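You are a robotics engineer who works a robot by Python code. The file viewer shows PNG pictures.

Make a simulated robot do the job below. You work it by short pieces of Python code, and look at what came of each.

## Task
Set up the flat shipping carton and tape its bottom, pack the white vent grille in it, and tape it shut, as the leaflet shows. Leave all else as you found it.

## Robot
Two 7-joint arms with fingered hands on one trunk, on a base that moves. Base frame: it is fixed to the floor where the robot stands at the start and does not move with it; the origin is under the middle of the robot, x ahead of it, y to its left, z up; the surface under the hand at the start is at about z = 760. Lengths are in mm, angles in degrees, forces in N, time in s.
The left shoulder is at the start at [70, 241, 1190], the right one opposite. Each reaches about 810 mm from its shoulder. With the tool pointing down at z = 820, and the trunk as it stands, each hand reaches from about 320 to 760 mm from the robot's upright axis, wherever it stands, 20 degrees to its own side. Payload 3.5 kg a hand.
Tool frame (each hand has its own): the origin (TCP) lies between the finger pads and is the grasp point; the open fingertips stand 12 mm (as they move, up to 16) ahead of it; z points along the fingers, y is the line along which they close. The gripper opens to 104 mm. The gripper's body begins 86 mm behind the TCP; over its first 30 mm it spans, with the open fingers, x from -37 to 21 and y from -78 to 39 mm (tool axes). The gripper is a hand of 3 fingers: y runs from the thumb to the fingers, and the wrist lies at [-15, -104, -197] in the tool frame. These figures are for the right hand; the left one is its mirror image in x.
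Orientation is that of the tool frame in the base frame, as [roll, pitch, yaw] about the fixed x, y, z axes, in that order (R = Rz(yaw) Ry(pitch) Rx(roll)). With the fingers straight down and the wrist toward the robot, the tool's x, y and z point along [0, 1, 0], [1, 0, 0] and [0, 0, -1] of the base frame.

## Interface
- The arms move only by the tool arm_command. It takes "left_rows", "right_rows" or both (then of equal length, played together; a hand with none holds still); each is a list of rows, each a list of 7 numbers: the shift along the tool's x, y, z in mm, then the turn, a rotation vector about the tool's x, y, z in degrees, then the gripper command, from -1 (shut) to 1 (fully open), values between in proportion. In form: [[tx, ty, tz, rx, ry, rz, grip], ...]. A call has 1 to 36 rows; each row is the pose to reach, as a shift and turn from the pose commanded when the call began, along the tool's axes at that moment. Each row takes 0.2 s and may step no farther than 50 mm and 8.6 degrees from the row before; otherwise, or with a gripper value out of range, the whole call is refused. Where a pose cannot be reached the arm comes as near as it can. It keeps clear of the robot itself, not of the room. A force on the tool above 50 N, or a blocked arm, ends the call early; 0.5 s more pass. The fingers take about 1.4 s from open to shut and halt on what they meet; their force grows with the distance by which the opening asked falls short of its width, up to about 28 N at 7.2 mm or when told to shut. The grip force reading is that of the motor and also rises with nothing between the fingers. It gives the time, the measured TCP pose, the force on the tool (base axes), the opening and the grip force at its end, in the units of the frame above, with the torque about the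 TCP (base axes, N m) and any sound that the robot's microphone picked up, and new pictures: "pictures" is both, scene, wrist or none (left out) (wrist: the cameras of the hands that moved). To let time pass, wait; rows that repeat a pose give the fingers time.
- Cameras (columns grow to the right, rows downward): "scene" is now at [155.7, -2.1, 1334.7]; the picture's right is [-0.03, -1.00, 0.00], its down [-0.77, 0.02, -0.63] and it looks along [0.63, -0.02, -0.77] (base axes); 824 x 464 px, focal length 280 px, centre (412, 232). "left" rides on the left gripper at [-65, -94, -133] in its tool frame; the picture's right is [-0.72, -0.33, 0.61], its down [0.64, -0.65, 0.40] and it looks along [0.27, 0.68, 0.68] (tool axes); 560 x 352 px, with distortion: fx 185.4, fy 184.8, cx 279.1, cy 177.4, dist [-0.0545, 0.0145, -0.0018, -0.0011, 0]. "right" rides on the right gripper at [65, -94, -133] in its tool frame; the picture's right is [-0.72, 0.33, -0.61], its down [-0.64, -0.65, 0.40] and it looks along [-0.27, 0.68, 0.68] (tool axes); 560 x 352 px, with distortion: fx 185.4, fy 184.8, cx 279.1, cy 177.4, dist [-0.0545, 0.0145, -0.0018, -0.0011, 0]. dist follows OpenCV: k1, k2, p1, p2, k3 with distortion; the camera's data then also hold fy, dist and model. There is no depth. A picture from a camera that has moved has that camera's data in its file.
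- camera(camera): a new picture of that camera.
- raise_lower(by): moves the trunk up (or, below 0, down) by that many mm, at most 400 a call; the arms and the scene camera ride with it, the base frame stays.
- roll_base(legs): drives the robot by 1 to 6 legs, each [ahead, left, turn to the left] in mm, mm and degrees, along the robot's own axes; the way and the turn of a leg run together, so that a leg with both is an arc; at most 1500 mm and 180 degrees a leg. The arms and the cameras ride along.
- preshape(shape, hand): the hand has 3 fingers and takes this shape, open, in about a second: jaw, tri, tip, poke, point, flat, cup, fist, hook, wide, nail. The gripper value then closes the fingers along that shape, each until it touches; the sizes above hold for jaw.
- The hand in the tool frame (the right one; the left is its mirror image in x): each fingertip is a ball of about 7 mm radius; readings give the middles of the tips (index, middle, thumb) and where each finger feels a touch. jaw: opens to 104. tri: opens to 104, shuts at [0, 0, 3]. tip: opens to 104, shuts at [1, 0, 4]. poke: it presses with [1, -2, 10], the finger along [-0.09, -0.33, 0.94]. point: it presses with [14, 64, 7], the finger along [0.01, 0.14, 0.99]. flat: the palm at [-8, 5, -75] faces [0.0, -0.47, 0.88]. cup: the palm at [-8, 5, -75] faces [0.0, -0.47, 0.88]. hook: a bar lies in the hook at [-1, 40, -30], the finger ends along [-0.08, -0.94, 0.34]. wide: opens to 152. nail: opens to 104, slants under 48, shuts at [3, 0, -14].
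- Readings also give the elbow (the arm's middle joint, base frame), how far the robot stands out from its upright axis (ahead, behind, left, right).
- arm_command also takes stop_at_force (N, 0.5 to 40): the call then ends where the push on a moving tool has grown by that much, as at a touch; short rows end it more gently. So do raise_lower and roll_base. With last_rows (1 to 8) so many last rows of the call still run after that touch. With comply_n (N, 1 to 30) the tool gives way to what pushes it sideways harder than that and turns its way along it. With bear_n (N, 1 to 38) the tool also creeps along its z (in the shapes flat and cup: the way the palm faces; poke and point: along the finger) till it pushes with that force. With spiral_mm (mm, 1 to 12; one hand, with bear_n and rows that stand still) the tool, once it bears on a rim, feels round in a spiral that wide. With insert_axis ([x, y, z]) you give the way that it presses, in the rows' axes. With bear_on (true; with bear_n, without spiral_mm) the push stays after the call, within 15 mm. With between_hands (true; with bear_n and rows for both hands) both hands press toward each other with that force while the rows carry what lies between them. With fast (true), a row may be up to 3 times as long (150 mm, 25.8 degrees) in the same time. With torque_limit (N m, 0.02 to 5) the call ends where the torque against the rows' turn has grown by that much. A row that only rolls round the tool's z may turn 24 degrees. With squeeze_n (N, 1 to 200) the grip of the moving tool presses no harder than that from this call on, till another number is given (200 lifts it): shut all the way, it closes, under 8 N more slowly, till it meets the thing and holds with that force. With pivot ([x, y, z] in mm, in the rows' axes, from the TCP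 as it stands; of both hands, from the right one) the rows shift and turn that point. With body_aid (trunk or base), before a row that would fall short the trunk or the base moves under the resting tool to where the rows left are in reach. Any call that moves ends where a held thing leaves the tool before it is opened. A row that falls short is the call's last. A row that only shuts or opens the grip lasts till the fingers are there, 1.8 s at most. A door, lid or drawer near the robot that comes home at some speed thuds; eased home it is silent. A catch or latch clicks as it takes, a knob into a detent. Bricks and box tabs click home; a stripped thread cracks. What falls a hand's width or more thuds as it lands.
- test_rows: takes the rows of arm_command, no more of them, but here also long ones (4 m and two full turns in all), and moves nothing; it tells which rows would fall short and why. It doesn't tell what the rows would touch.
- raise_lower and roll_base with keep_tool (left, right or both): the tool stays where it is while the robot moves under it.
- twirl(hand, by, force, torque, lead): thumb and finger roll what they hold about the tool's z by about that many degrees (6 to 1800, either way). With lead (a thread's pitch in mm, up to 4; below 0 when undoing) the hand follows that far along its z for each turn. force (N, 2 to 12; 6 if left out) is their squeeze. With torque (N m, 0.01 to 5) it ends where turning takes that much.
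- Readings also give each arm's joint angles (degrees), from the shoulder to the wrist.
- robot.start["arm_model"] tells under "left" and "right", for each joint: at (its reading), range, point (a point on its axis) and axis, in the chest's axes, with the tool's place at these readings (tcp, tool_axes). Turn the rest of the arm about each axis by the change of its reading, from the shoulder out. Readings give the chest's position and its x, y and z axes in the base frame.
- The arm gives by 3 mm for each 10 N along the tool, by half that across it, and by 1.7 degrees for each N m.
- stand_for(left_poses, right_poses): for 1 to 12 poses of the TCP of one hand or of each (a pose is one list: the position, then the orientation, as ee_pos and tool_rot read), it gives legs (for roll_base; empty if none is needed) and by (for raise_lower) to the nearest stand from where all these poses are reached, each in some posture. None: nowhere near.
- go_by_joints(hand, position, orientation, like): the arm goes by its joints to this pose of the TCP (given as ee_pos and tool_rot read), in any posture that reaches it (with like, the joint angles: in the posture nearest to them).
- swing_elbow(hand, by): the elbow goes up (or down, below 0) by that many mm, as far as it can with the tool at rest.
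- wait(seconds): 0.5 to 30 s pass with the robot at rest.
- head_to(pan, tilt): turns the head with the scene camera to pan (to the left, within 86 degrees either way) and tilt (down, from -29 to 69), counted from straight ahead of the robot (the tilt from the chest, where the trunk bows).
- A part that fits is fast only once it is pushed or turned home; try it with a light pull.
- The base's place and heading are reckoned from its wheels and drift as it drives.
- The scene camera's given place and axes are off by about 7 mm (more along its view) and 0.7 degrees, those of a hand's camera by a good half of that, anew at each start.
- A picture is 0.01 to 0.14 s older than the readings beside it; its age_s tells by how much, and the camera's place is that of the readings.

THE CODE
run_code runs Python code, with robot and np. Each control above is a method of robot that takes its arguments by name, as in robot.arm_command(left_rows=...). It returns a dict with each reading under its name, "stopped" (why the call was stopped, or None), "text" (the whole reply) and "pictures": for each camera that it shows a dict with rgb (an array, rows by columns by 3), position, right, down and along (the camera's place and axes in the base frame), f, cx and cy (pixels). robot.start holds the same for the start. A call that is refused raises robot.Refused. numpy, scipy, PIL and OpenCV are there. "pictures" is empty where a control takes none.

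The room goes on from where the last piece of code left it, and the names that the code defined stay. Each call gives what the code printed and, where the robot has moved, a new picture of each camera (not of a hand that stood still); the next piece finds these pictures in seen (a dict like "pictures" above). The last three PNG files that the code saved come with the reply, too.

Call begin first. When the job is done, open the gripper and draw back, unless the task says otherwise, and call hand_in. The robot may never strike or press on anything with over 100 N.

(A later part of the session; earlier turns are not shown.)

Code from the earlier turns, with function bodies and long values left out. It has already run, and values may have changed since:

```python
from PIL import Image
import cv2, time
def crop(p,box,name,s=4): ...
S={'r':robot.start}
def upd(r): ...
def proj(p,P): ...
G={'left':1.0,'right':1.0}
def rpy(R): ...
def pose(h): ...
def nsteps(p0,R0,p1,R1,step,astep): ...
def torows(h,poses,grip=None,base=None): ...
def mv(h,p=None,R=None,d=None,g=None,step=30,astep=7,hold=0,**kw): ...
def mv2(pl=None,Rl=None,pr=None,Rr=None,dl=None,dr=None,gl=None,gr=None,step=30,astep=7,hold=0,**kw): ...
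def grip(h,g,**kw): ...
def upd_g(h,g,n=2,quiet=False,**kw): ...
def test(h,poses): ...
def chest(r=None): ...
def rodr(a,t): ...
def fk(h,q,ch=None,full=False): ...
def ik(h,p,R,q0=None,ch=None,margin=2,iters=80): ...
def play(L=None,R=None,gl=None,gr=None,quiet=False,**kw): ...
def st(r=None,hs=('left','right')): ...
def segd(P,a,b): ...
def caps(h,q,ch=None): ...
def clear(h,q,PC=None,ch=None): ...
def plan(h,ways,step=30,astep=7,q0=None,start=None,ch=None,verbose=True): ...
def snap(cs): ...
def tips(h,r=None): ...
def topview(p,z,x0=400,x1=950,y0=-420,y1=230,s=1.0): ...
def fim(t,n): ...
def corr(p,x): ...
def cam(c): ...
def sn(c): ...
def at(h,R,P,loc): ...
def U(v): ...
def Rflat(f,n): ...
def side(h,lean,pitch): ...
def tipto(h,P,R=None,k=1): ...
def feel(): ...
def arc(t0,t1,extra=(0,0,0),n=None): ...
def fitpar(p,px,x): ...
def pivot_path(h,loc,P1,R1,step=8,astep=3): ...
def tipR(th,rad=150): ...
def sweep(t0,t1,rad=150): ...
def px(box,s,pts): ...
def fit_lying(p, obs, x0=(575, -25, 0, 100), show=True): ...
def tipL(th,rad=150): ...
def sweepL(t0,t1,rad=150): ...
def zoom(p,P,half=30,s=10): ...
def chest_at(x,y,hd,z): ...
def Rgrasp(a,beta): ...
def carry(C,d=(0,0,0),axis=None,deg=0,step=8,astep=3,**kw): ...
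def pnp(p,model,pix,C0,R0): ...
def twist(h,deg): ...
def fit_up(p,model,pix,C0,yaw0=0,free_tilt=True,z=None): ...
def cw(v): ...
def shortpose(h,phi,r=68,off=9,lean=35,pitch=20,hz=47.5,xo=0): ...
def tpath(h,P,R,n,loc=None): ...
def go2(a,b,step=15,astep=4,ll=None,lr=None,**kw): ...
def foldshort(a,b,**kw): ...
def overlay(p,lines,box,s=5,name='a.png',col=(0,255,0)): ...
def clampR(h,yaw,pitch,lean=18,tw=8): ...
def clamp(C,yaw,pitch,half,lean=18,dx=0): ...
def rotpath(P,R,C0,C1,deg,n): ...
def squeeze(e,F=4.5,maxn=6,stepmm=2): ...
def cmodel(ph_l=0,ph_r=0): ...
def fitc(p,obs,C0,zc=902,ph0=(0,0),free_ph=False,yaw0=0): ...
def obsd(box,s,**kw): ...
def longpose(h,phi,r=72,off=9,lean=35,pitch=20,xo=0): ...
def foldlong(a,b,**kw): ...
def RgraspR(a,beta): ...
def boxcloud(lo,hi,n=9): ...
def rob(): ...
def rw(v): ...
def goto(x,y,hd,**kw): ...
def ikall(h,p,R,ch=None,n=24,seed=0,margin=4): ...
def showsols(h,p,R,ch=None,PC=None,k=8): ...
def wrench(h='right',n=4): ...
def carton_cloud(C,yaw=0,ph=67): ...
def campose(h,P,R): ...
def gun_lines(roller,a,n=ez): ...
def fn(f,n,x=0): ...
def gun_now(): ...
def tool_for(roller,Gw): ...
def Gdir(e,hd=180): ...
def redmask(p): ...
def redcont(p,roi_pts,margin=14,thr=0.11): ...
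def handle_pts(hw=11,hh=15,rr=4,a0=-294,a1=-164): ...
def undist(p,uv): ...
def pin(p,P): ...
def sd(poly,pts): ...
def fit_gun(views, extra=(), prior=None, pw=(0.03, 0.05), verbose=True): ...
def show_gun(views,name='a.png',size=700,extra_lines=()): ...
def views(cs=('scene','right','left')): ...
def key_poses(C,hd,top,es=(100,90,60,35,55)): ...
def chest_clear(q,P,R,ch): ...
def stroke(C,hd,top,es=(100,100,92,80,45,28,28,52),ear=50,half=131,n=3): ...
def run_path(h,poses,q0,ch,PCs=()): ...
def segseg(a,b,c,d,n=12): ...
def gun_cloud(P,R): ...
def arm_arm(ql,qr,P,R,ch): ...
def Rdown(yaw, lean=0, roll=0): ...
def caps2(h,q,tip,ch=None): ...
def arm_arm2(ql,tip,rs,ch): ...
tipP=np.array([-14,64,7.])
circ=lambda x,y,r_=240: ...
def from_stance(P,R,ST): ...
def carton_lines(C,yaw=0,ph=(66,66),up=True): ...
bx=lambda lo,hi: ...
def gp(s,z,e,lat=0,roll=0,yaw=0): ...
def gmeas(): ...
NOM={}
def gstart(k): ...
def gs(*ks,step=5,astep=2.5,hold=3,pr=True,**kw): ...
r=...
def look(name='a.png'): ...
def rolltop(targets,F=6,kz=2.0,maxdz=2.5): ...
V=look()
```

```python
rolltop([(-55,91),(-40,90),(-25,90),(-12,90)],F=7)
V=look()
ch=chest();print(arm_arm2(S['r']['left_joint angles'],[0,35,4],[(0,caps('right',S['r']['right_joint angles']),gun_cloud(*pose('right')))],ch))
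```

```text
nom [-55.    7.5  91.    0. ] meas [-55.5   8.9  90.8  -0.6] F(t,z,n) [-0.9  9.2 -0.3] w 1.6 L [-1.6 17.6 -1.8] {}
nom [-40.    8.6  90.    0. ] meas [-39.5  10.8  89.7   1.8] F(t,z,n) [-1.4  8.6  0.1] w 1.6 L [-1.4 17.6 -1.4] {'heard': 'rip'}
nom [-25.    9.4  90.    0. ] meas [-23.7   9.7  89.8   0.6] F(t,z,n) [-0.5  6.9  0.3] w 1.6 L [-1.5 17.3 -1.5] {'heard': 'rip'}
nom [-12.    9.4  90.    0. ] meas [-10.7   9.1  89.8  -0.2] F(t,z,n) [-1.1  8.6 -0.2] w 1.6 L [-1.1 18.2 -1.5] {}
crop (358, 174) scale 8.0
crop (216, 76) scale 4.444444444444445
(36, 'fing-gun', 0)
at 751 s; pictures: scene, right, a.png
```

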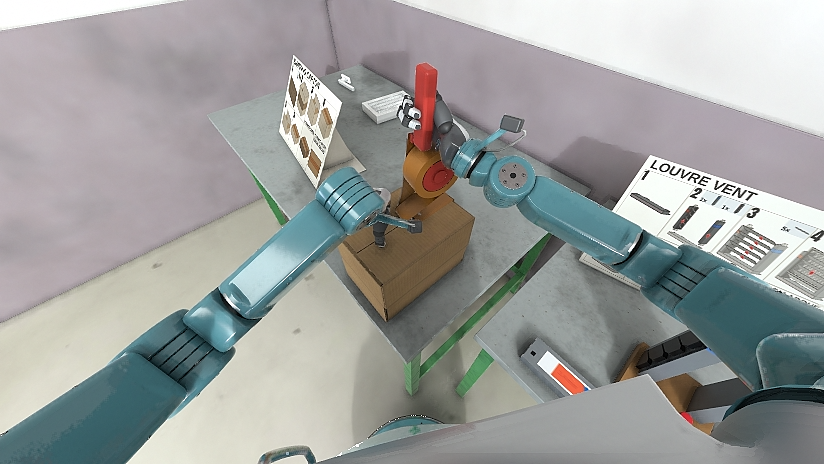

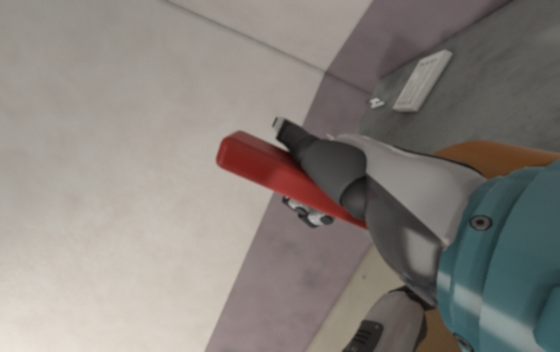

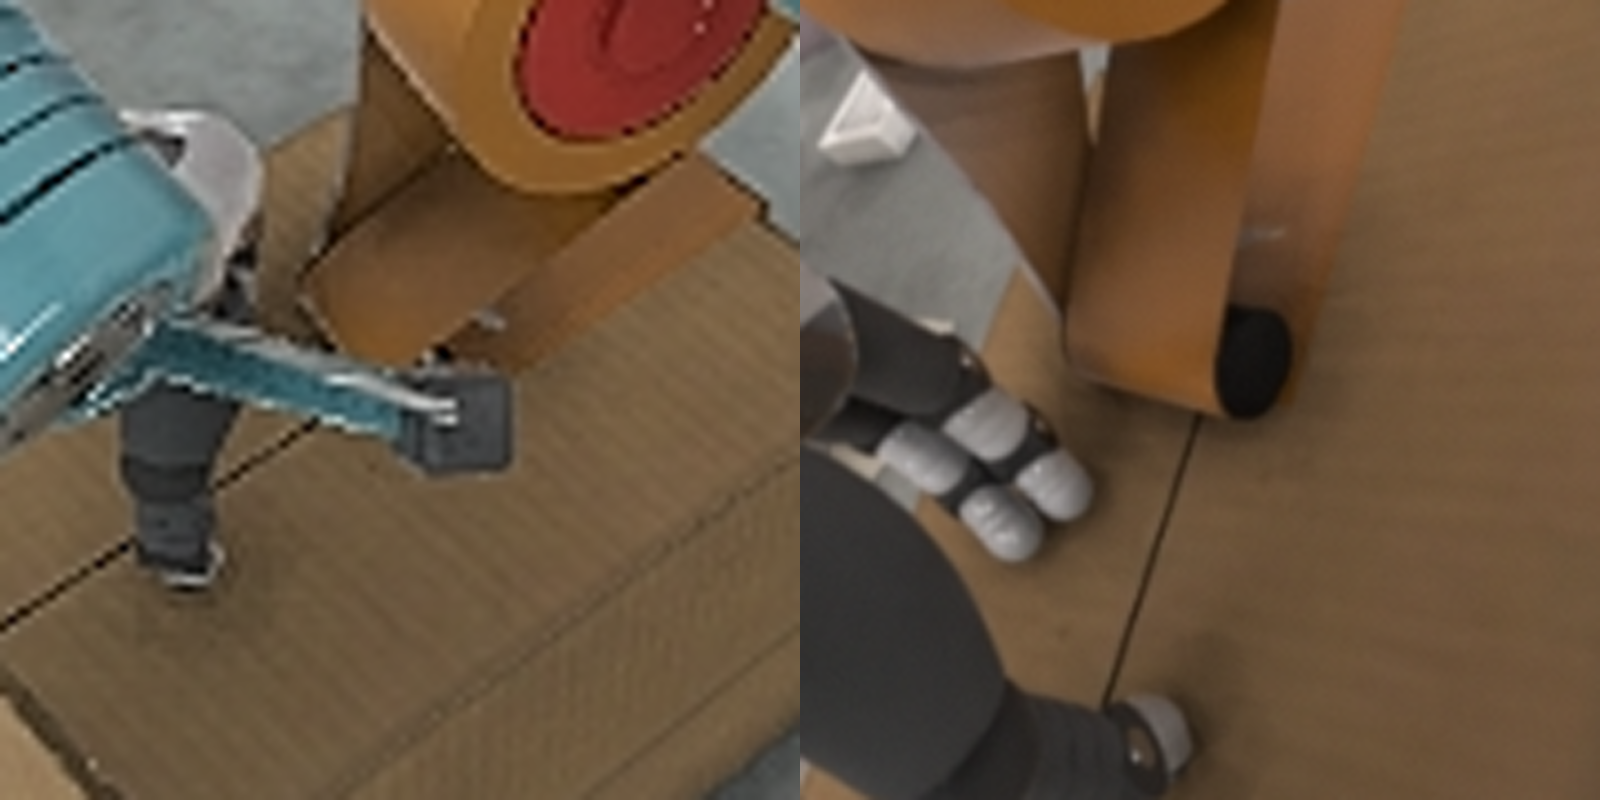

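```python
r=mv('left',d=[0,0,8],step=2,hold=2,quiet=True);gs({})
r=mv('left',d=[-15,0,40],step=8,hold=2,quiet=True);gs({})
V=look()
rng=np.random.default_rng(1);o=S['r']['robot x, y, heading']
keys=[(125,11,35),(143,0,28),(140,-48,28),(142,-48,52)]
for zc in (1280,1325):
  ch=chest_at(*o,zc);q=S['r']['right_joint angles'];rs=[]
  pth=[gp(s,11,e) for s,e in ((10,80),(40,68),(70,56),(100,44))]+[gp(*k) for k in keys];Q=run_path('right',pth,q,ch);print(zc,Q[1:],Q[0][-4:].round().tolist())
  rs=[(k,caps('right',Q[0][4+k],ch),gun_cloud(*pth[4+k])) for k in range(4)]
  for nm,tip in (('jaw',np.array([0,0,10.])),('point',tipP)):
    out=[]
    for it in range(220):
        xs=rng.uniform(490,590);ys=rng.uniform(-20,45);yaw=rng.uniform(-20,50);lean=rng.uniform(-25,5);roll=rng.uniform(-15,15)
        R=Rdown(yaw,lean,roll);P=np.array([xs,-198+ys,954.])-R@tip
        q,e=ik('left',P,R,[85,rng.uniform(0,50),rng.uniform(-120,-80),60,60,-60,0],ch,margin=5,iters=30)
        if e>1: continue
        out.append((arm_arm2(q,tip,rs,ch),np.round([xs,ys,yaw,lean,roll]),q.round()))
    out.sort(key=lambda a:-a[0][0])
    for a in out[:3]: J=fk('left',a[2],ch,True)[2];print('  ',nm,a,J[3].round(),J[5].round())
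```

```text
OFF left [-1.9  1.3 -8.6] 0.2
STOPPED: stopped in row 5 (left hand): the held thing left the tool; the commanded pose is now the measured one
L [492.5, -195.6, 964.8] [179.5, 0.2, 138.0] F [0.7, 0.1, 2.2] T [-0.01, 0.01, -0.01] w 60.0 gf 0.0 q [48, 4, -56, 96, 12, -89, 46]
   left_touch : [None, None, [-2.3, -45.1, 12.3]]
   right_touch : [[8.4, -9.0, -51.0], [-8.9, -9.3, -58.2], [18.6, -11.3, -72.4]]
   stopped in row 5 (left hand) : the held thing left the tool; the commanded pose is now the measured one
nom [-12.    9.4  90.    0. ] meas [-10.8   9.5  90.2  -0.4] F(t,z,n) [-0.3  3.6 -0.5] w 1.6 L [0.8 1.6 0.2] {}
nom [-12.    9.4  90.    0. ] meas [-10.9   9.4  90.2  -0.5] F(t,z,n) [-0.1  3.7 -0.2] w 1.6 L [ 0.2  0.3 -0.1] {}
crop (358, 174) scale 8.0
crop (237, 81) scale 4.444444444444445
1280 (np.float64(7.232117571066283), np.float64(44.867809984037905), []) [[76.0, 4.0, -106.0, 108.0, 156.0, 61.0, -25.0], [74.0, -3.0, -110.0, 101.0, 157.0, 63.0, -29.0], [69.0, -4.0, -114.0, 95.0, 149.0, 61.0, -25.0], [68.0, 10.0, -105.0, 106.0, 141.0, 55.0, -5.0]]
   jaw ((14, 'fore-wr', 0), array([558.,  26.,  50., -18.,   3.]), array([ 85., -14., -96.,  41.,  71., -70.,  48.])) [ 264. -253. 1229.] [ 534. -197. 1182.]
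   jaw ((14, 'fore-palm', 0), array([538.,  24.,  35., -23.,  -4.]), array([ 85.,  -9., -95.,  42.,  83., -67.,  27.])) [ 245. -234. 1228.] [ 511. -159. 1181.]
   jaw ((13, 'fore-wr', 0), array([536.,  16.,  20., -24.,   8.]), array([ 85., -13., -94.,  45.,  73., -72.,  18.])) [ 260. -249. 1229.] [ 534. -207. 1189.]
   point ((34, 'fore-palm', 0), array([559.,   8.,  -4., -25.,   3.]), array([ 91.,  -2., -98.,  58.,  89., -68.,  -5.])) [ 218. -208. 1257.] [ 493. -172. 1216.]
   point ((23, 'wr-gun', 0), array([546.,  39.,  37., -21.,   1.]), array([ 90.,   4., -97.,  71.,  76., -71.,  45.])) [ 191. -191. 1252.] [ 468. -191. 1210.]
   point ((19, 'wr-gun', 0), array([541.,  25.,   8., -20.,  10.]), array([ 88.,   7., -96.,  76.,  71., -69.,  19.])) [ 177. -184. 1242.] [ 454. -195. 1200.]
1325 (np.float64(16.509216681906906), np.float64(51.121310089123995), []) [[64.0, 5.0, -103.0, 101.0, 147.0, 54.0, -27.0], [62.0, -2.0, -107.0, 94.0, 147.0, 56.0, -32.0], [57.0, -2.0, -109.0, 86.0, 139.0, 52.0, -25.0], [57.0, 10.0, -100.0, 98.0, 130.0, 47.0, -4.0]]
   jaw ((28, 'fore-wr', 0), array([523.,  32.,  33., -20.,   6.]), array([ 79.,  -9., -96.,  44.,  69., -65.,  30.])) [ 239. -246. 1249.] [ 505. -184. 1185.]
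   jaw ((28, 'fore-wr', 0), array([547.,   9.,  20., -18.,   8.]), array([  81.,  -12., -102.,   45.,   73.,  -60.,   23.])) [ 251. -255. 1257.] [ 518. -212. 1184.]
   jaw ((26, 'fore-palm', 0), array([515.,  25.,   9., -21.,   2.]), array([ 80.,  -6., -97.,  46.,  82., -61.,   2.])) [ 228. -234. 1253.] [ 492. -168. 1187.]
   point ((40, 'fore-wr', 0), array([552.,  27.,  48., -23.,  13.]), array([ 83., -12., -99.,  53.,  67., -81.,  55.])) [ 252. -253. 1268.] [ 526. -246. 1211.]
   point ((37, 'cam-gun', 0), array([560.,  19.,  -4., -23.,   3.]), array([ 81.,  -4., -94.,  49.,  83., -66., -12.])) [ 220. -226. 1259.] [ 488. -163. 1206.]
   point ((36, 'fore-wr', 0), array([589.,  26.,   8., -20.,  15.]), array([ 81.,  -7., -97.,  55.,  65., -65.,  14.])) [ 232. -236. 1258.] [ 505. -217. 1200.]
at 756 s; pictures: scene, left, a.png
```

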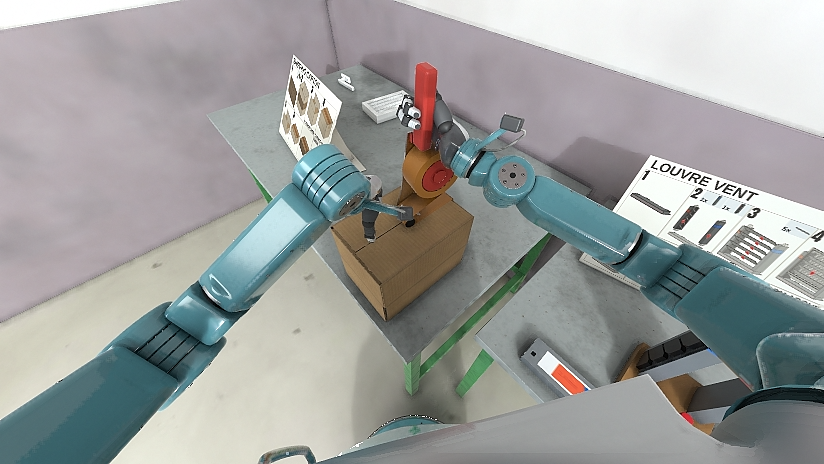

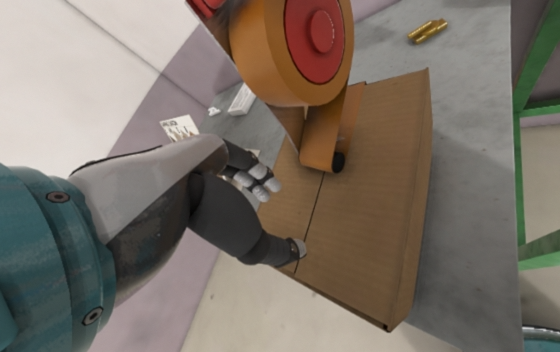

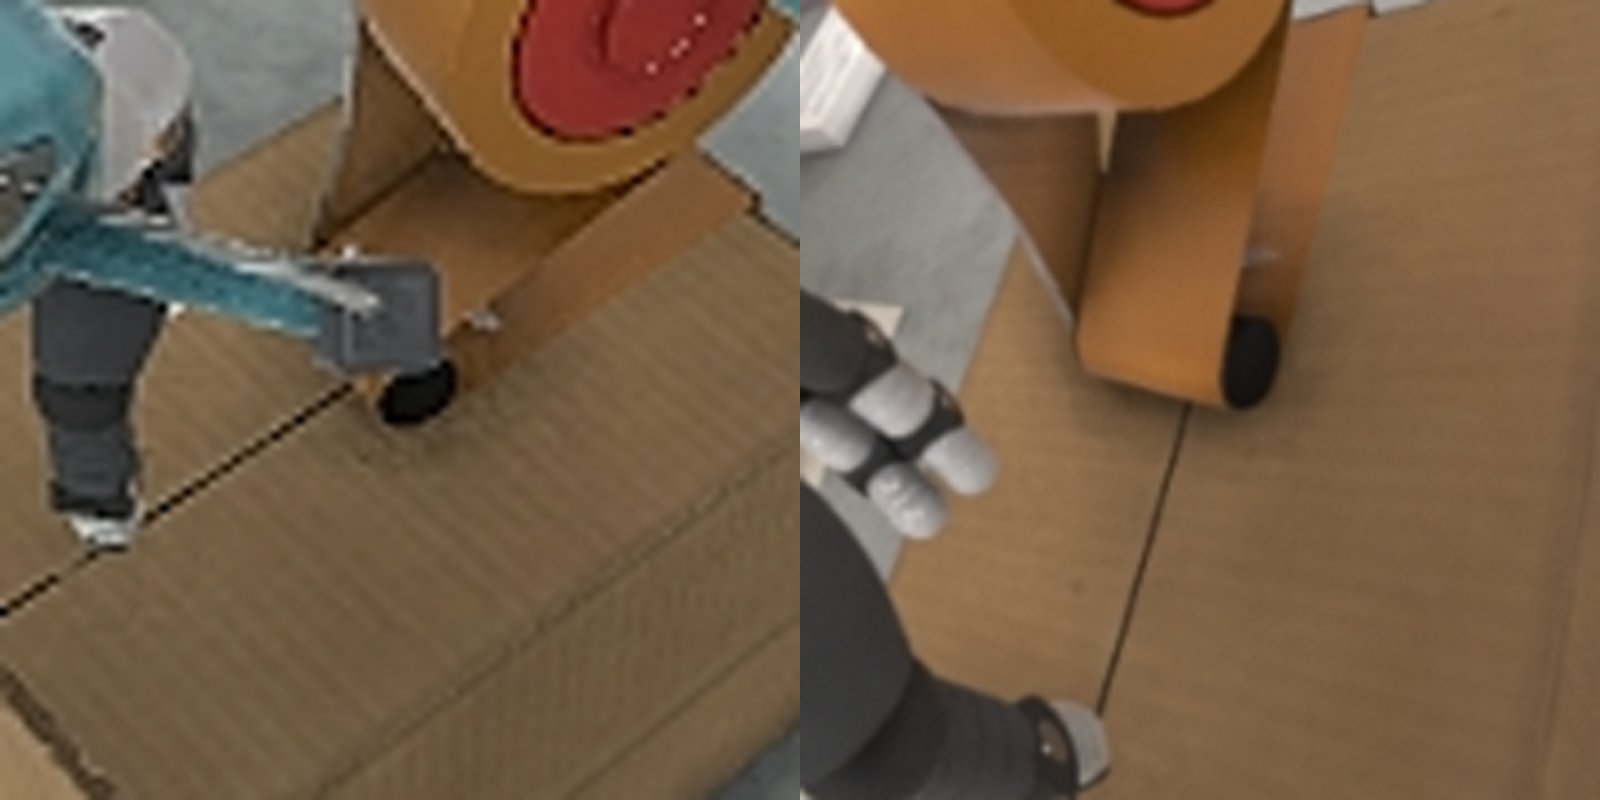

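```python
r=mv('left',d=[-130,130,60],step=25,g=-0.6,quiet=True)
gs(dict(z=8.5))
r=upd(robot.raise_lower(by=45,keep_tool='right'));print(r['stopped'],r['chest position']);gs({})
st()
qH2=np.array([81,-4,-94,49,83,-66,-12.])
for j2 in (-4,15,30,45):
    q=qH2.copy();q[1]=j2;q[0]+=5;P,R,J,_=fk('left',q,None,True);print(j2,P.round(),(P+R@tipP).round(),J[3].round(),J[5].round(),np.round(rpy(R)))
```

```text
nom [-12.    8.5  90.    0. ] meas [-11.8   9.1  90.   -0.3] F(t,z,n) [-0.3  6.2 -0.2] w 1.6 L [ 0.2  0.  -0.4] {}
None [237.0, -594.2, 1322.2]
nom [-12.    8.5  90.    0. ] meas [-11.9   9.1  90.   -0.1] F(t,z,n) [-0.6  5.9 -0.3] w 1.4 L [-0.1  0.2 -0.1] {}
L [348.3, -64.3, 1108.8] [179.3, 0.1, 137.9] F [0.5, 0.1, -0.1] T [-0.02, -0.02, -0.01] w 21.2 gf 0.0 q [52, 26, -36, 104, 35, -93, 28]
R [550.5, -165.3, 1203.4] [-15.9, -67.4, -20.6] F [0.5, 0.1, 1.5] T [0.04, 0.16, 0.01] w 1.4 gf 28.1 q [25, 25, -28, 99, 111, -13, 34]
   left_mean force : [0.09, 0.11, 0.17]
   right_mean force : [0.61, 0.19, 1.73]
   right_touch : [[8.3, -8.1, -51.2], [-8.7, -8.9, -57.5], [18.1, -10.7, -73.8]]
-4 [ 515. -146. 1024.] [ 571. -160.  992.] [ 219. -225. 1282.] [ 488. -158. 1246.] [-159.   -7.   86.]
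15 [ 375.   -4. 1016.] [432.   1. 983.] [ 131. -178. 1282.] [ 363.  -26. 1239.] [-157.   -9.  105.]
30 [ 237.   71. 1016.] [289.  91. 981.] [  54. -162. 1285.] [ 237.   44. 1238.] [-155.  -10.  119.]
45 [  84.  109. 1021.] [128. 142. 985.] [ -25. -167. 1290.] [  98.   80. 1243.] [-155.  -12.  134.]
at 761 s; pictures: scene, left
```

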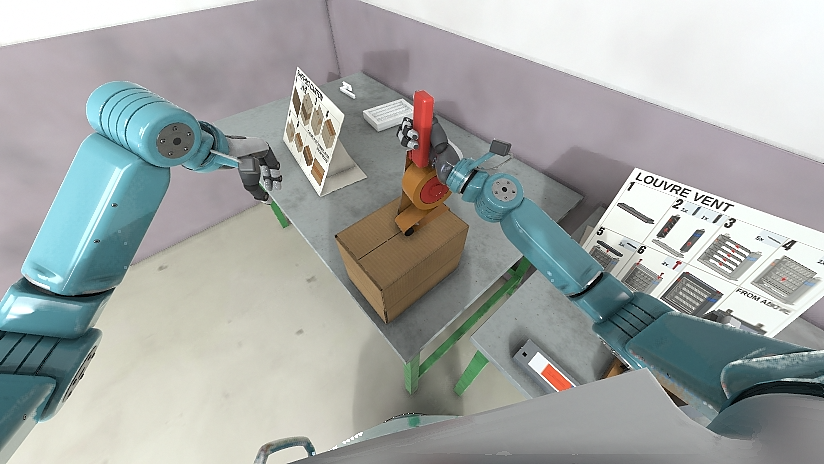

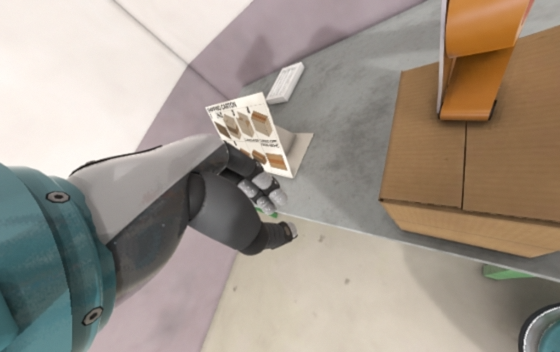

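```python
q=qH2.copy();q[1]=22;q[0]+=6;PK,RK=fk('left',q)
r=mv('left',PK,RK,step=20,astep=5,quiet=True)
r=upd(robot.preshape(shape='point',hand='left'));G['left']=1
print(r['left_elbow'],r['left_joint angles'],r['left_fingertips'])
r=upd(robot.swing_elbow(hand='left',by=float(1290-r['left_elbow'][2])));print(r['left_elbow'],r['left_joint angles'],r['stopped'])
gs({})
pth=[gp(s,9,e) for s,e in ((10,82),(30,73),(50,64),(70,55),(90,46),(110,37),(118,33))];Q=run_path('right',pth,S['r']['right_joint angles'],chest());print(Q[1:],Q[0][-1].round())
print(arm_arm2(S['r']['left_joint angles'],tipP,[(k,caps('right',Q[0][k]),gun_cloud(*pth[k])) for k in range(len(pth))],chest()))
```

```text
[107.3, -187.7, 1216.3] [69.0, 16.3, -46.3, 50.0, 43.9, -83.3, -20.3] [[-14.4, 65.6, -1.2], [9.9, -7.0, -54.9], [-18.6, 33.5, -26.6]]
[97.0, -166.2, 1292.4] [87.8, 22.3, -96.7, 49.8, 84.6, -64.7, -11.2] None
nom [-12.    8.5  90.    0. ] meas [-12.3   8.8  89.9   0. ] F(t,z,n) [-0.7  7.5 -0.4] w 1.4 L [-0.1  0.   0.1] {}
(np.float64(16.553343099882255), np.float64(70.59865099934109), []) [  64.    6. -104.  100.  147.   53.  -28.]
(86, 'cam-palm', 5)
at 767 s; pictures: scene, left
```

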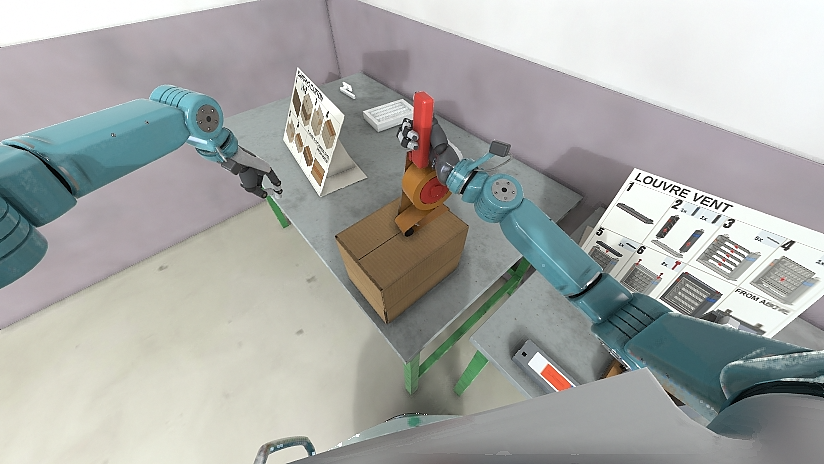

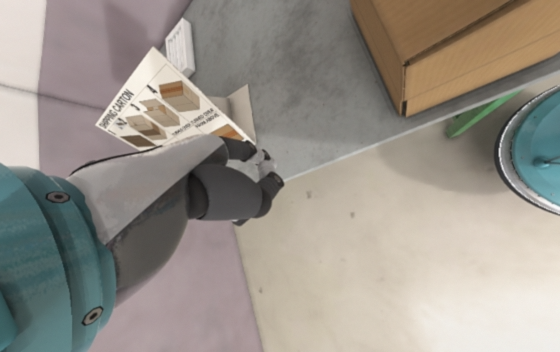

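```python
rolltop([(5,89),(22,88),(40,87),(58,86),(75,84)],F=6.5)
def comp(e,F):
    er=np.radians(e);u=np.array([-np.sin(er),np.cos(er)]);a=np.array([np.cos(er),np.sin(er)]);F=np.array(F,float)
    return u*(u@F)/0.23+a*(a@F)/2.5
OFF=np.array([0.,0.])
def gf(s,z,e,F,**kw):
    n=np.array([s,z])-comp(e,F)+OFF;return gs(dict(s=n[0],z=n[1],e=e),**kw)
OFF[1]=NOM['k'][1]-(12-comp(84,(-0.7,NOM['F'][1]))[1]);print(OFF)
for s,e in ((80,76),(84,68),(88,60),(92,52),(96,45)):
    gf(s,12,e,(-0.5,5),step=4,astep=2);OFF[1]+=0.7*comp(e,(0,NOM['F'][1]-5))[1]
    if NOM['F'][1]>14: break
V=look()
```

```text
nom [ 5.  9. 89.  0.] meas [ 6.5  8.9 89.1 -0.2] F(t,z,n) [ 0.3  3.1 -0.3] w 1.4 L [ 0.2  0.3 -0. ] {'heard': 'rip'}
nom [22.   7.3 88.   0. ] meas [21.7  9.  88.   1.3] F(t,z,n) [-0.8 10.3 -0.1] w 1.4 L [ 0.3  0.1 -0.1] {'heard': 'rip'}
nom [40.   9.2 87.   0. ] meas [40.6 11.  86.9  1.8] F(t,z,n) [-0.5  5.7 -0.3] w 1.4 L [0.4 0.  0.1] {'heard': 'rip'}
nom [58.   8.8 86.   0. ] meas [57.2 10.6 85.6  2.3] F(t,z,n) [-0.9  9.9 -0.9] w 1.4 L [0.4 0.  0.2] {}
nom [75.  10.5 84.   0. ] meas [75.5 11.  83.8  1.4] F(t,z,n) [-0.4  5.4  0.1] w 1.4 L [ 0.1 -0.2  0.1] {'heard': 'rip'}
[0.   1.18]
nom [86.7  9.6 76.   0. ] meas [85.9 12.1 75.4  0.2] F(t,z,n) [-0.1  8.2 -0.3] w 1.3 L [ 0.4 -0.  -0.1] {'heard': 'rip'}
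nom [92.8  9.2 68.   0. ] meas [91.  12.7 67.2  0.2] F(t,z,n) [0.2 8.6 0.2] w 1.2 L [0.1 0.4 0.1] {}
nom [98.2  9.2 60.   0. ] meas [94.1 11.9 58.9  3.1] F(t,z,n) [ 0.9  7.5 -0.9] w 1.2 L [ 0.2 -0.1 -0.5] {}
nom [103.   9.  52.   0.] meas [99.6 10.3 50.9  1.7] F(t,z,n) [-0.5  5.4 -0.3] w 1.2 L [-0.1  0.   0. ] {}
nom [107.1   7.1  45.    0. ] meas [104.4  10.4  44.   -0.2] F(t,z,n) [-0.2  5.1 -0.1] w 1.2 L [-0.1 -0.1  0.2] {}
crop (316, 210) scale 8.0
crop (380, 0) scale 4.444444444444445
at 783 s; pictures: scene, right, a.png
```

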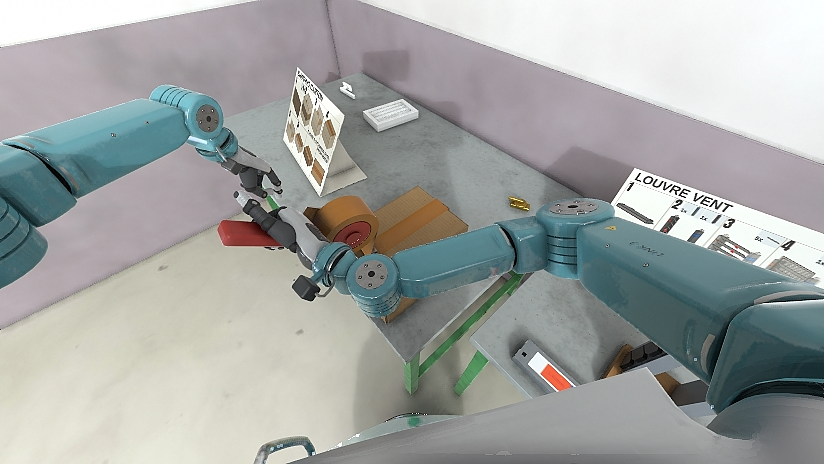

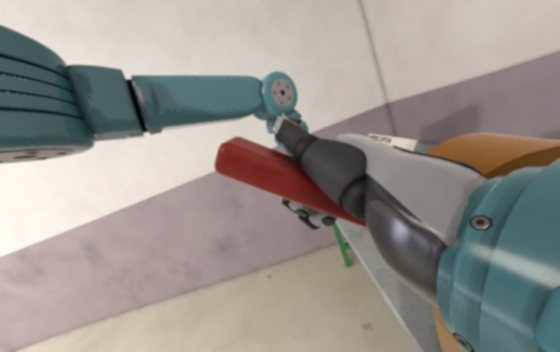

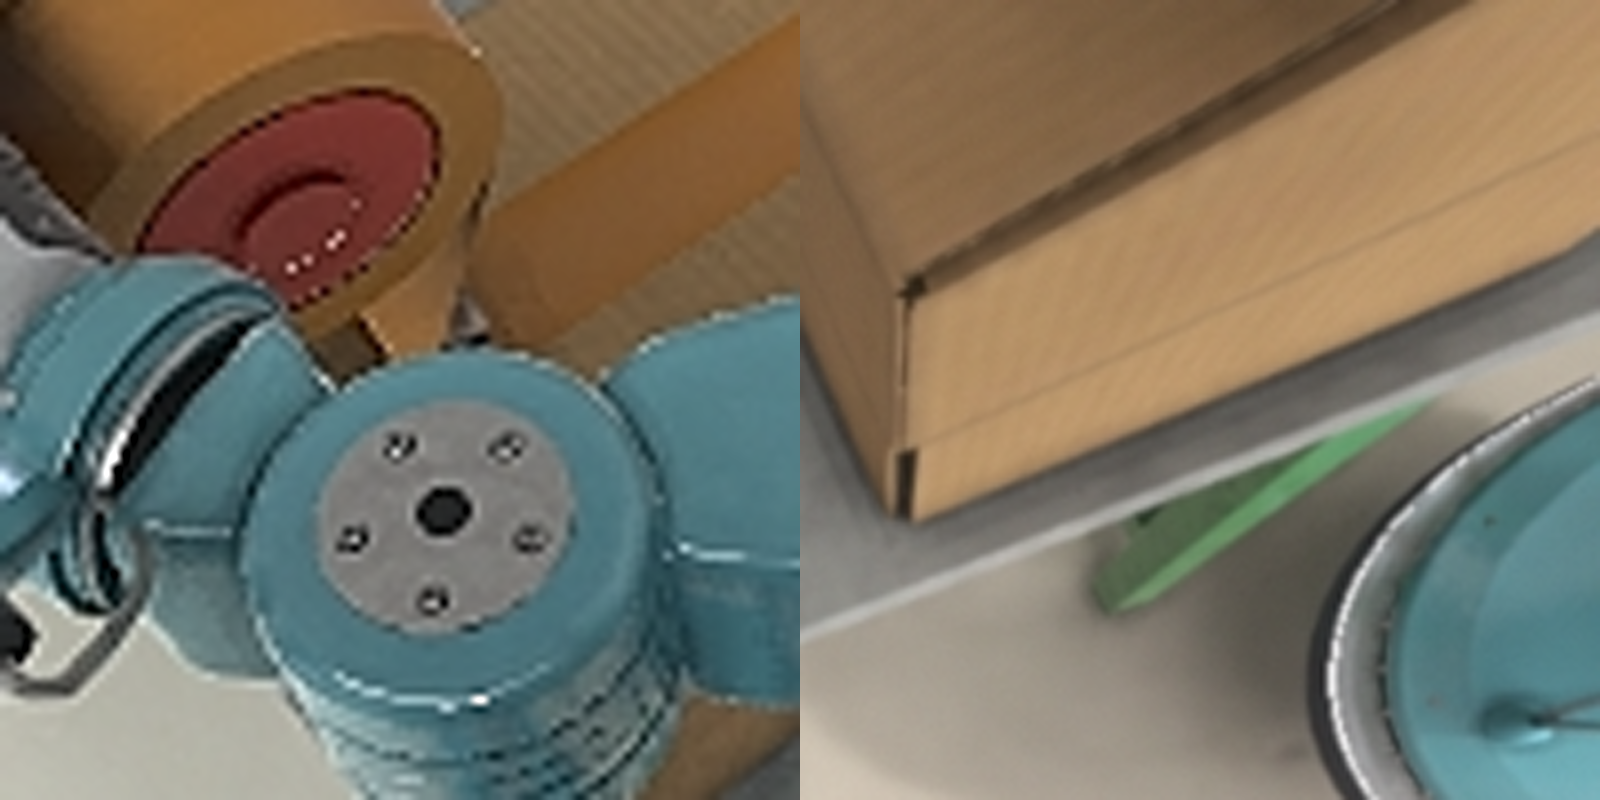

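```python
for s,e in ((102,38),(108,30)):
    gf(s,12,e,(-0.5,4.5),step=4,astep=2);OFF[1]+=0.7*comp(e,(0,NOM['F'][1]-4.5))[1]
tipP=np.array([-14,65,6.])
RH2=Rdown(-4,-20,3);TP2=np.array([560,-190,954.])
def now_clear(tip=None):
    return arm_arm2(S['r']['left_joint angles'],tipP if tip is None else tip,[(0,caps('right',S['r']['right_joint angles']),gun_cloud(*pose('right')))],chest())
rs=[(0,caps('right',S['r']['right_joint angles']),gun_cloud(*pose('right')))]
p0,R0=pose('left');W1=(np.array([520,-60,1010])-Rdown(10,-20,3)@tipP,Rdown(10,-20,3));W2=(TP2+[0,0,40]-RH2@tipP,RH2)
pl=plan('left',[W1,W2,(TP2-RH2@tipP,RH2)],step=25,astep=5);q=S['r']['left_joint angles']
for P,R in pl:
    q,e=ik('left',P,R,q);print((P+R@tipP).round(),q.round(),round(e,1),fk('left',q,None,True)[2][3].round(),arm_arm2(q,tipP,rs,chest()))
```

```text
nom [111.6   6.4  38.    0. ] meas [108.7  10.6  37.   -2.9] F(t,z,n) [-0.3  4.9 -0.3] w 1.2 L [-0.3 -0.2 -0.1] {}
nom [116.4   5.1  30.    0. ] meas [113.9   7.3  29.    1.2] F(t,z,n) [-0.1  5.2 -0.1] w 1.2 L [ 0.2 -0.2  0.1] {'heard': 'rip'}
  [ 460.  -58. 1039.] q [ 87.   3. -92.  38.  90. -67. -16.] err 0.1 leaflet (273, 'fing')
  [ 502. -173. 1023.] q [ 86.   1. -95.  59.  86. -65.  -7.] err 0.1 leaflet (273, 'fing')
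  [ 502. -173.  983.] q [ 82.  -0. -97.  56.  84. -61.  -9.] err 0.1 leaflet (273, 'fing')
[393.  36. 995.] [ 88.  20. -96.  50.  85. -65. -11.] 0.0 [ 105. -169. 1293.] (91, 'cam-palm', 0)
[414.  20. 997.] [ 88.  18. -96.  50.  86. -66. -11.] 0.0 [ 116. -172. 1293.] (83, 'cam-gun', 0)
[ 435.    4. 1000.] [ 88.  16. -95.  49.  86. -66. -11.] 0.0 [ 129. -176. 1293.] (73, 'cam-gun', 0)
[ 457.  -12. 1002.] [ 88.  13. -94.  47.  87. -66. -12.] 0.0 [ 142. -181. 1292.] (66, 'cam-gun', 0)
[ 478.  -28. 1005.] [ 88.  10. -94.  45.  88. -66. -13.] 0.0 [ 157. -187. 1292.] (64, 'cam-gun', 0)
[ 499.  -44. 1007.] [ 87.   6. -93.  42.  89. -67. -14.] 0.0 [ 174. -195. 1291.] (64, 'cam-gun', 0)
[ 520.  -60. 1010.] [ 87.   3. -92.  38.  90. -67. -16.] 0.1 [ 191. -205. 1290.] (66, 'cam-gun', 0)
[ 528.  -86. 1007.] [ 87.   3. -93.  45.  89. -66. -13.] 0.0 [ 187. -202. 1290.] (59, 'cam-gun', 0)
[ 536. -112. 1004.] [ 87.   4. -94.  50.  88. -66. -11.] 0.0 [ 186. -202. 1289.] (57, 'thumb-gun', 0)
[ 544. -138. 1000.] [ 87.   3. -94.  54.  87. -65.  -9.] 0.0 [ 188. -203. 1287.] (51, 'thumb-gun', 0)
[ 552. -164.  997.] [ 87.   2. -95.  57.  87. -65.  -8.] 0.0 [ 192. -206. 1286.] (51, 'thumb-gun', 0)
[ 560. -190.  994.] [ 86.   1. -95.  59.  86. -65.  -7.] 0.0 [ 198. -210. 1285.] (57, 'thumb-gun', 0)
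[ 560. -190.  974.] [ 84.   0. -96.  58.  85. -63.  -8.] 0.0 [ 200. -213. 1274.] (47, 'cam-gun', 0)
[ 560. -190.  954.] [ 82.  -0. -97.  56.  84. -61.  -9.] 0.0 [ 202. -217. 1263.] (33, 'cam-gun', 0)
at 787 s; pictures: scene, right
```

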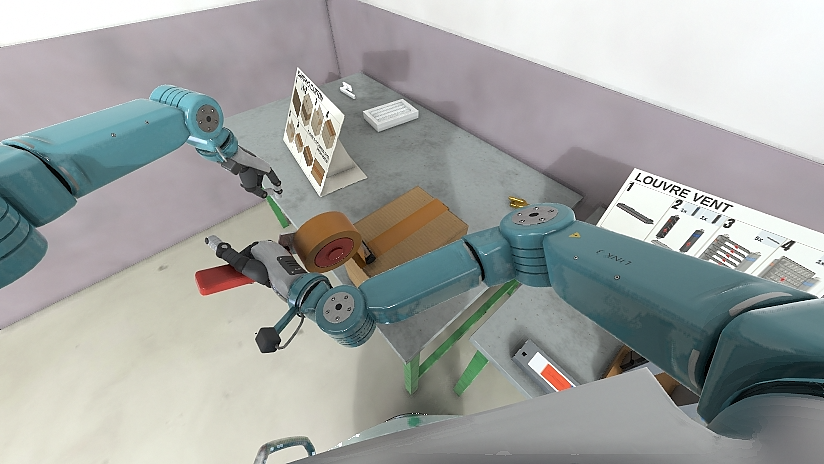

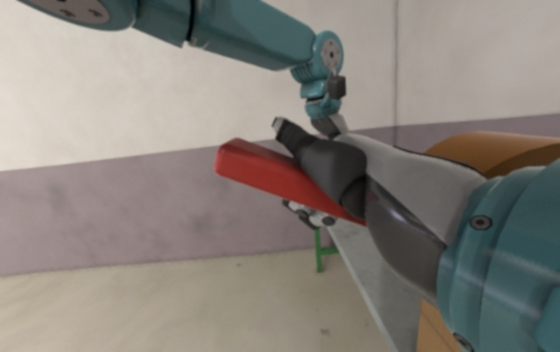

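```python
TP2=np.array([575,-188,954.]);W2=(TP2+[0,0,30]-RH2@tipP,RH2)
pl=plan('left',[W1,W2],step=25,astep=5,verbose=False)
for i in range(0,len(pl),3):
    r=play(L=pl[i:i+3],quiet=True);c=now_clear();print(np.round(r['left_elbow']),c,tips('left')[0].round())
    if r['stopped'] or c[0]<20: break
    if r['left_elbow'][2]<1265: r=upd(robot.swing_elbow(hand='left',by=float(1285-r['left_elbow'][2])))
gs({})
```

```text
[ 131. -175. 1290.] (73, 'cam-gun', 0) [ 436.    3. 1007.]
[ 172. -195. 1294.] (63, 'cam-gun', 0) [ 498.  -44. 1013.]
[ 194. -209. 1286.] (57, 'cam-gun', 0) [ 537. -103. 1008.]
[ 210. -219. 1281.] (59, 'cam-gun', 0) [ 564. -167.  996.]
[ 217. -223. 1277.] (64, 'cam-gun', 0) [ 575. -188.  994.]
nom [116.4   5.1  30.    0. ] meas [113.8   7.6  29.    1.1] F(t,z,n) [0.  5.2 0.1] w 1.2 L [-0.1 -0.1 -0.2] {}
at 793 s; pictures: scene, left
```

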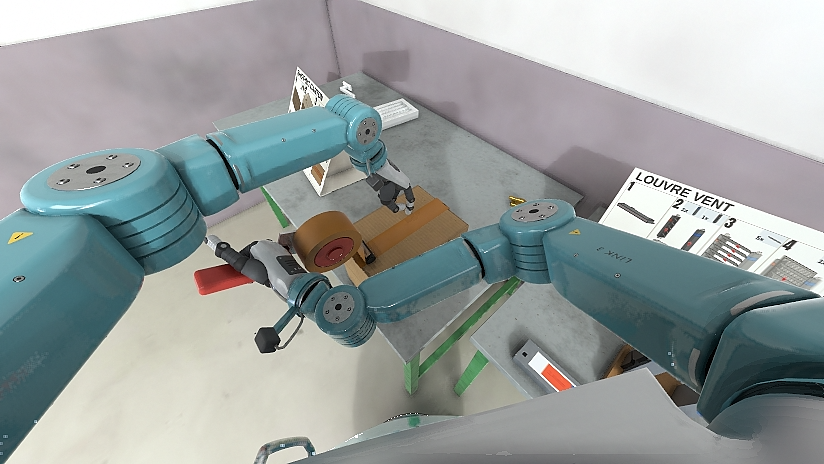

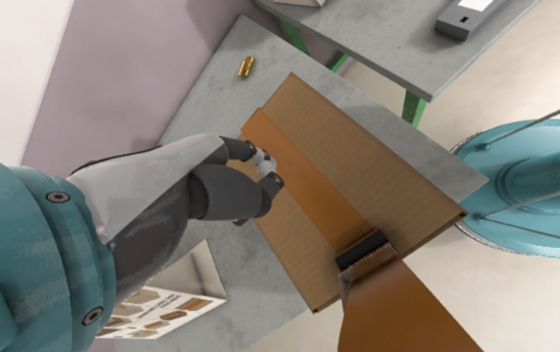

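```python
r=mv('left',d=[0,0,-26],step=6,hold=2,quiet=True)
for k in range(10):
    r=mv('left',d=[0,0,-3],step=2,hold=3,quiet=True);print(r['left_mean force'],tips('left')[0].round(1),r['left_fingertips'][0])
    if r['left_mean force'][2]>13: break
gs({});print(now_clear())
p=cam('left');crop(p,(300,170,480,330),'a.png',6)
```

```text
[-0.12, 0.17, 0.07] [ 573.4 -187.8  964. ] [-13.7, 61.6, -0.4]
[-0.01, 0.57, 1.13] [ 573.6 -187.8  961.6] [-13.7, 61.6, -0.4]
[-1.32, -0.2, 5.74] [ 574.1 -187.8  959.7] [-13.7, 62.0, 1.0]
[-2.79, -0.25, 9.85] [ 574.4 -190.4  960.6] [-13.8, 61.2, -0.1]
[-2.93, -0.67, 13.96] [ 574.3 -190.1  960.8] [-13.8, 61.2, -0.1]
nom [116.4   5.1  30.    0. ] meas [114.6   9.7  28.9  -0.7] F(t,z,n) [-0.2  4.8 -0.3] w 1.2 L [ 5.5 15.4  0.2] {}
(34, 'cam-gun', 0)
at 802 s; pictures: scene, left, a.png
```

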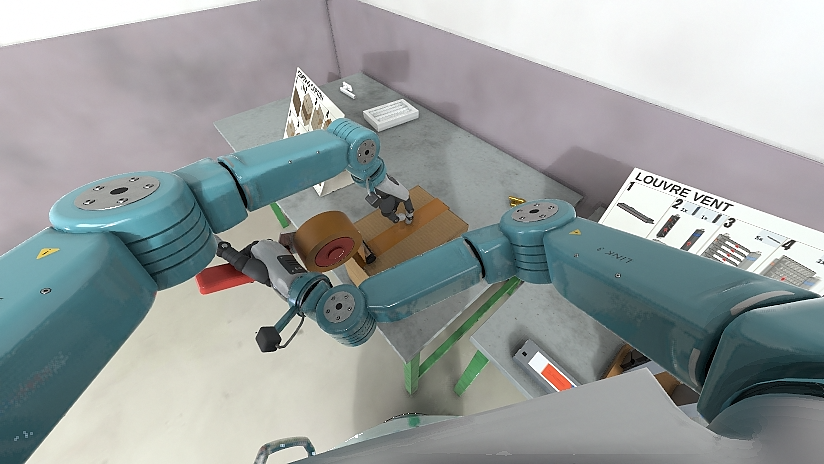

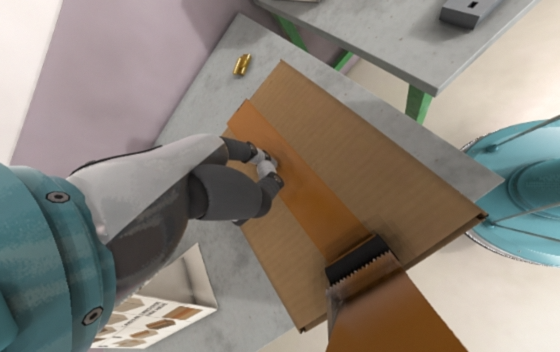

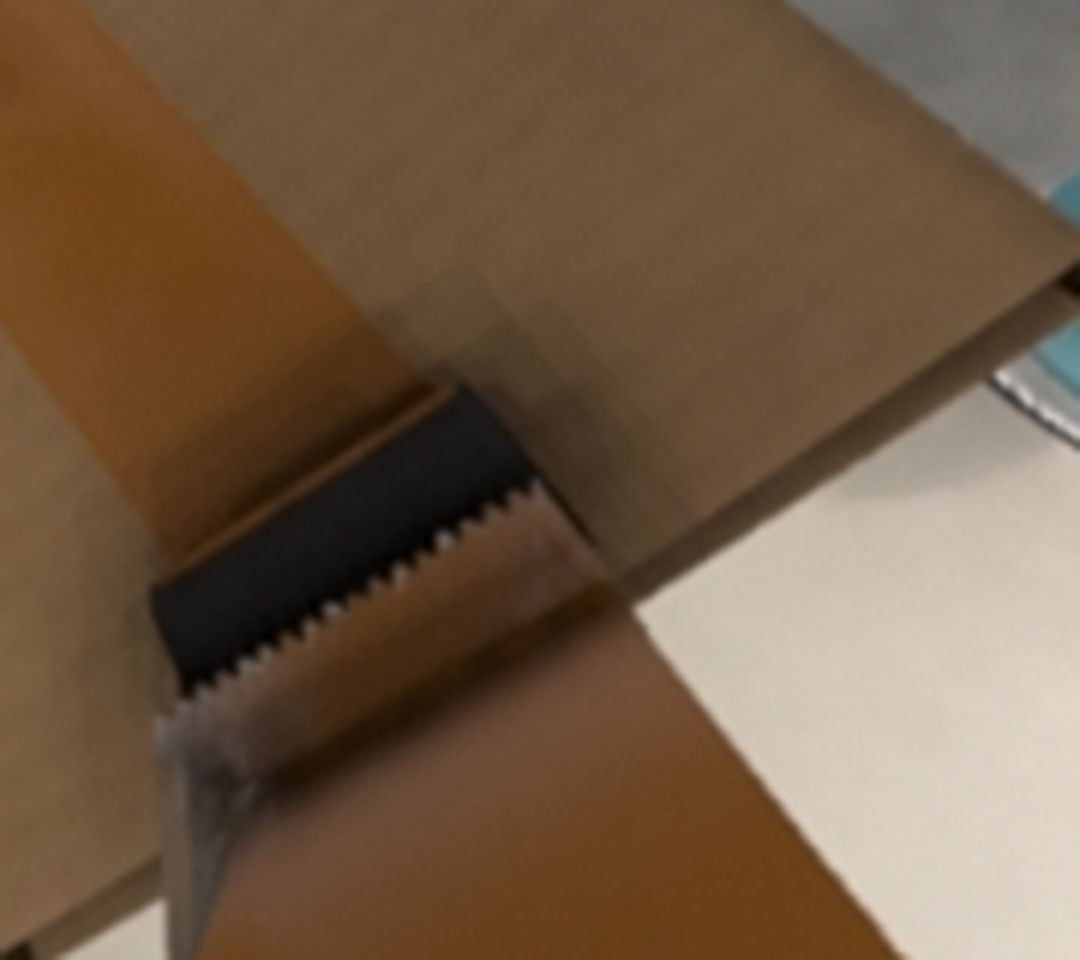

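```python
r=mv('left',d=[-3,0,0],step=1.5,hold=3,quiet=True);print(r['left_mean force'])
gf(116,12,27,(-0.3,4.5),step=3,astep=1.5)
gf(123,12,24,(-0.3,4.5),step=3,astep=1.5)
for ph in (5,25,45):
    c,s_=np.cos(np.radians(ph)),np.sin(np.radians(ph))
    gf(129+13.5*s_,-1.5+13.5*c,24,4.5*np.array([s_,c]),step=2)
p=cam('left');crop(p,(330,190,510,350),'a.png',6)
```

```text
[-4.9, 0.03, 14.41]
nom [123.6   6.2  27.    0. ] meas [122.1   8.1  26.   -1.1] F(t,z,n) [-0.2  4.9  0.1] w 1.2 L [ 3.8 14.6 -0.4] {}
nom [129.9   5.5  24.    0. ] meas [128.1   9.6  23.   -0.9] F(t,z,n) [-0.5  4.6 -0.3] w 1.2 L [ 2.1 14.  -0.8] {}
nom [136.3   6.6  24.    0. ] meas [134.1   8.7  23.1   0.6] F(t,z,n) [-0.2  3.9  0.3] w 1.2 L [ 2.1 14.  -0. ] {}
nom [138.7   9.1  24.    0. ] meas [139.1   8.7  23.7  -0.4] F(t,z,n) [2.7 3.7 0.1] w 1.2 L [ 1.8 14.4 -0.6] {}
nom [139.9  11.6  24.    0. ] meas [140.9   5.8  24.7   0.1] F(t,z,n) [ 0.7  0.8 -0. ] w 1.1 L [ 2.4 14.3 -0.3] {}
at 810 s; pictures: scene, right, left, a.png
```

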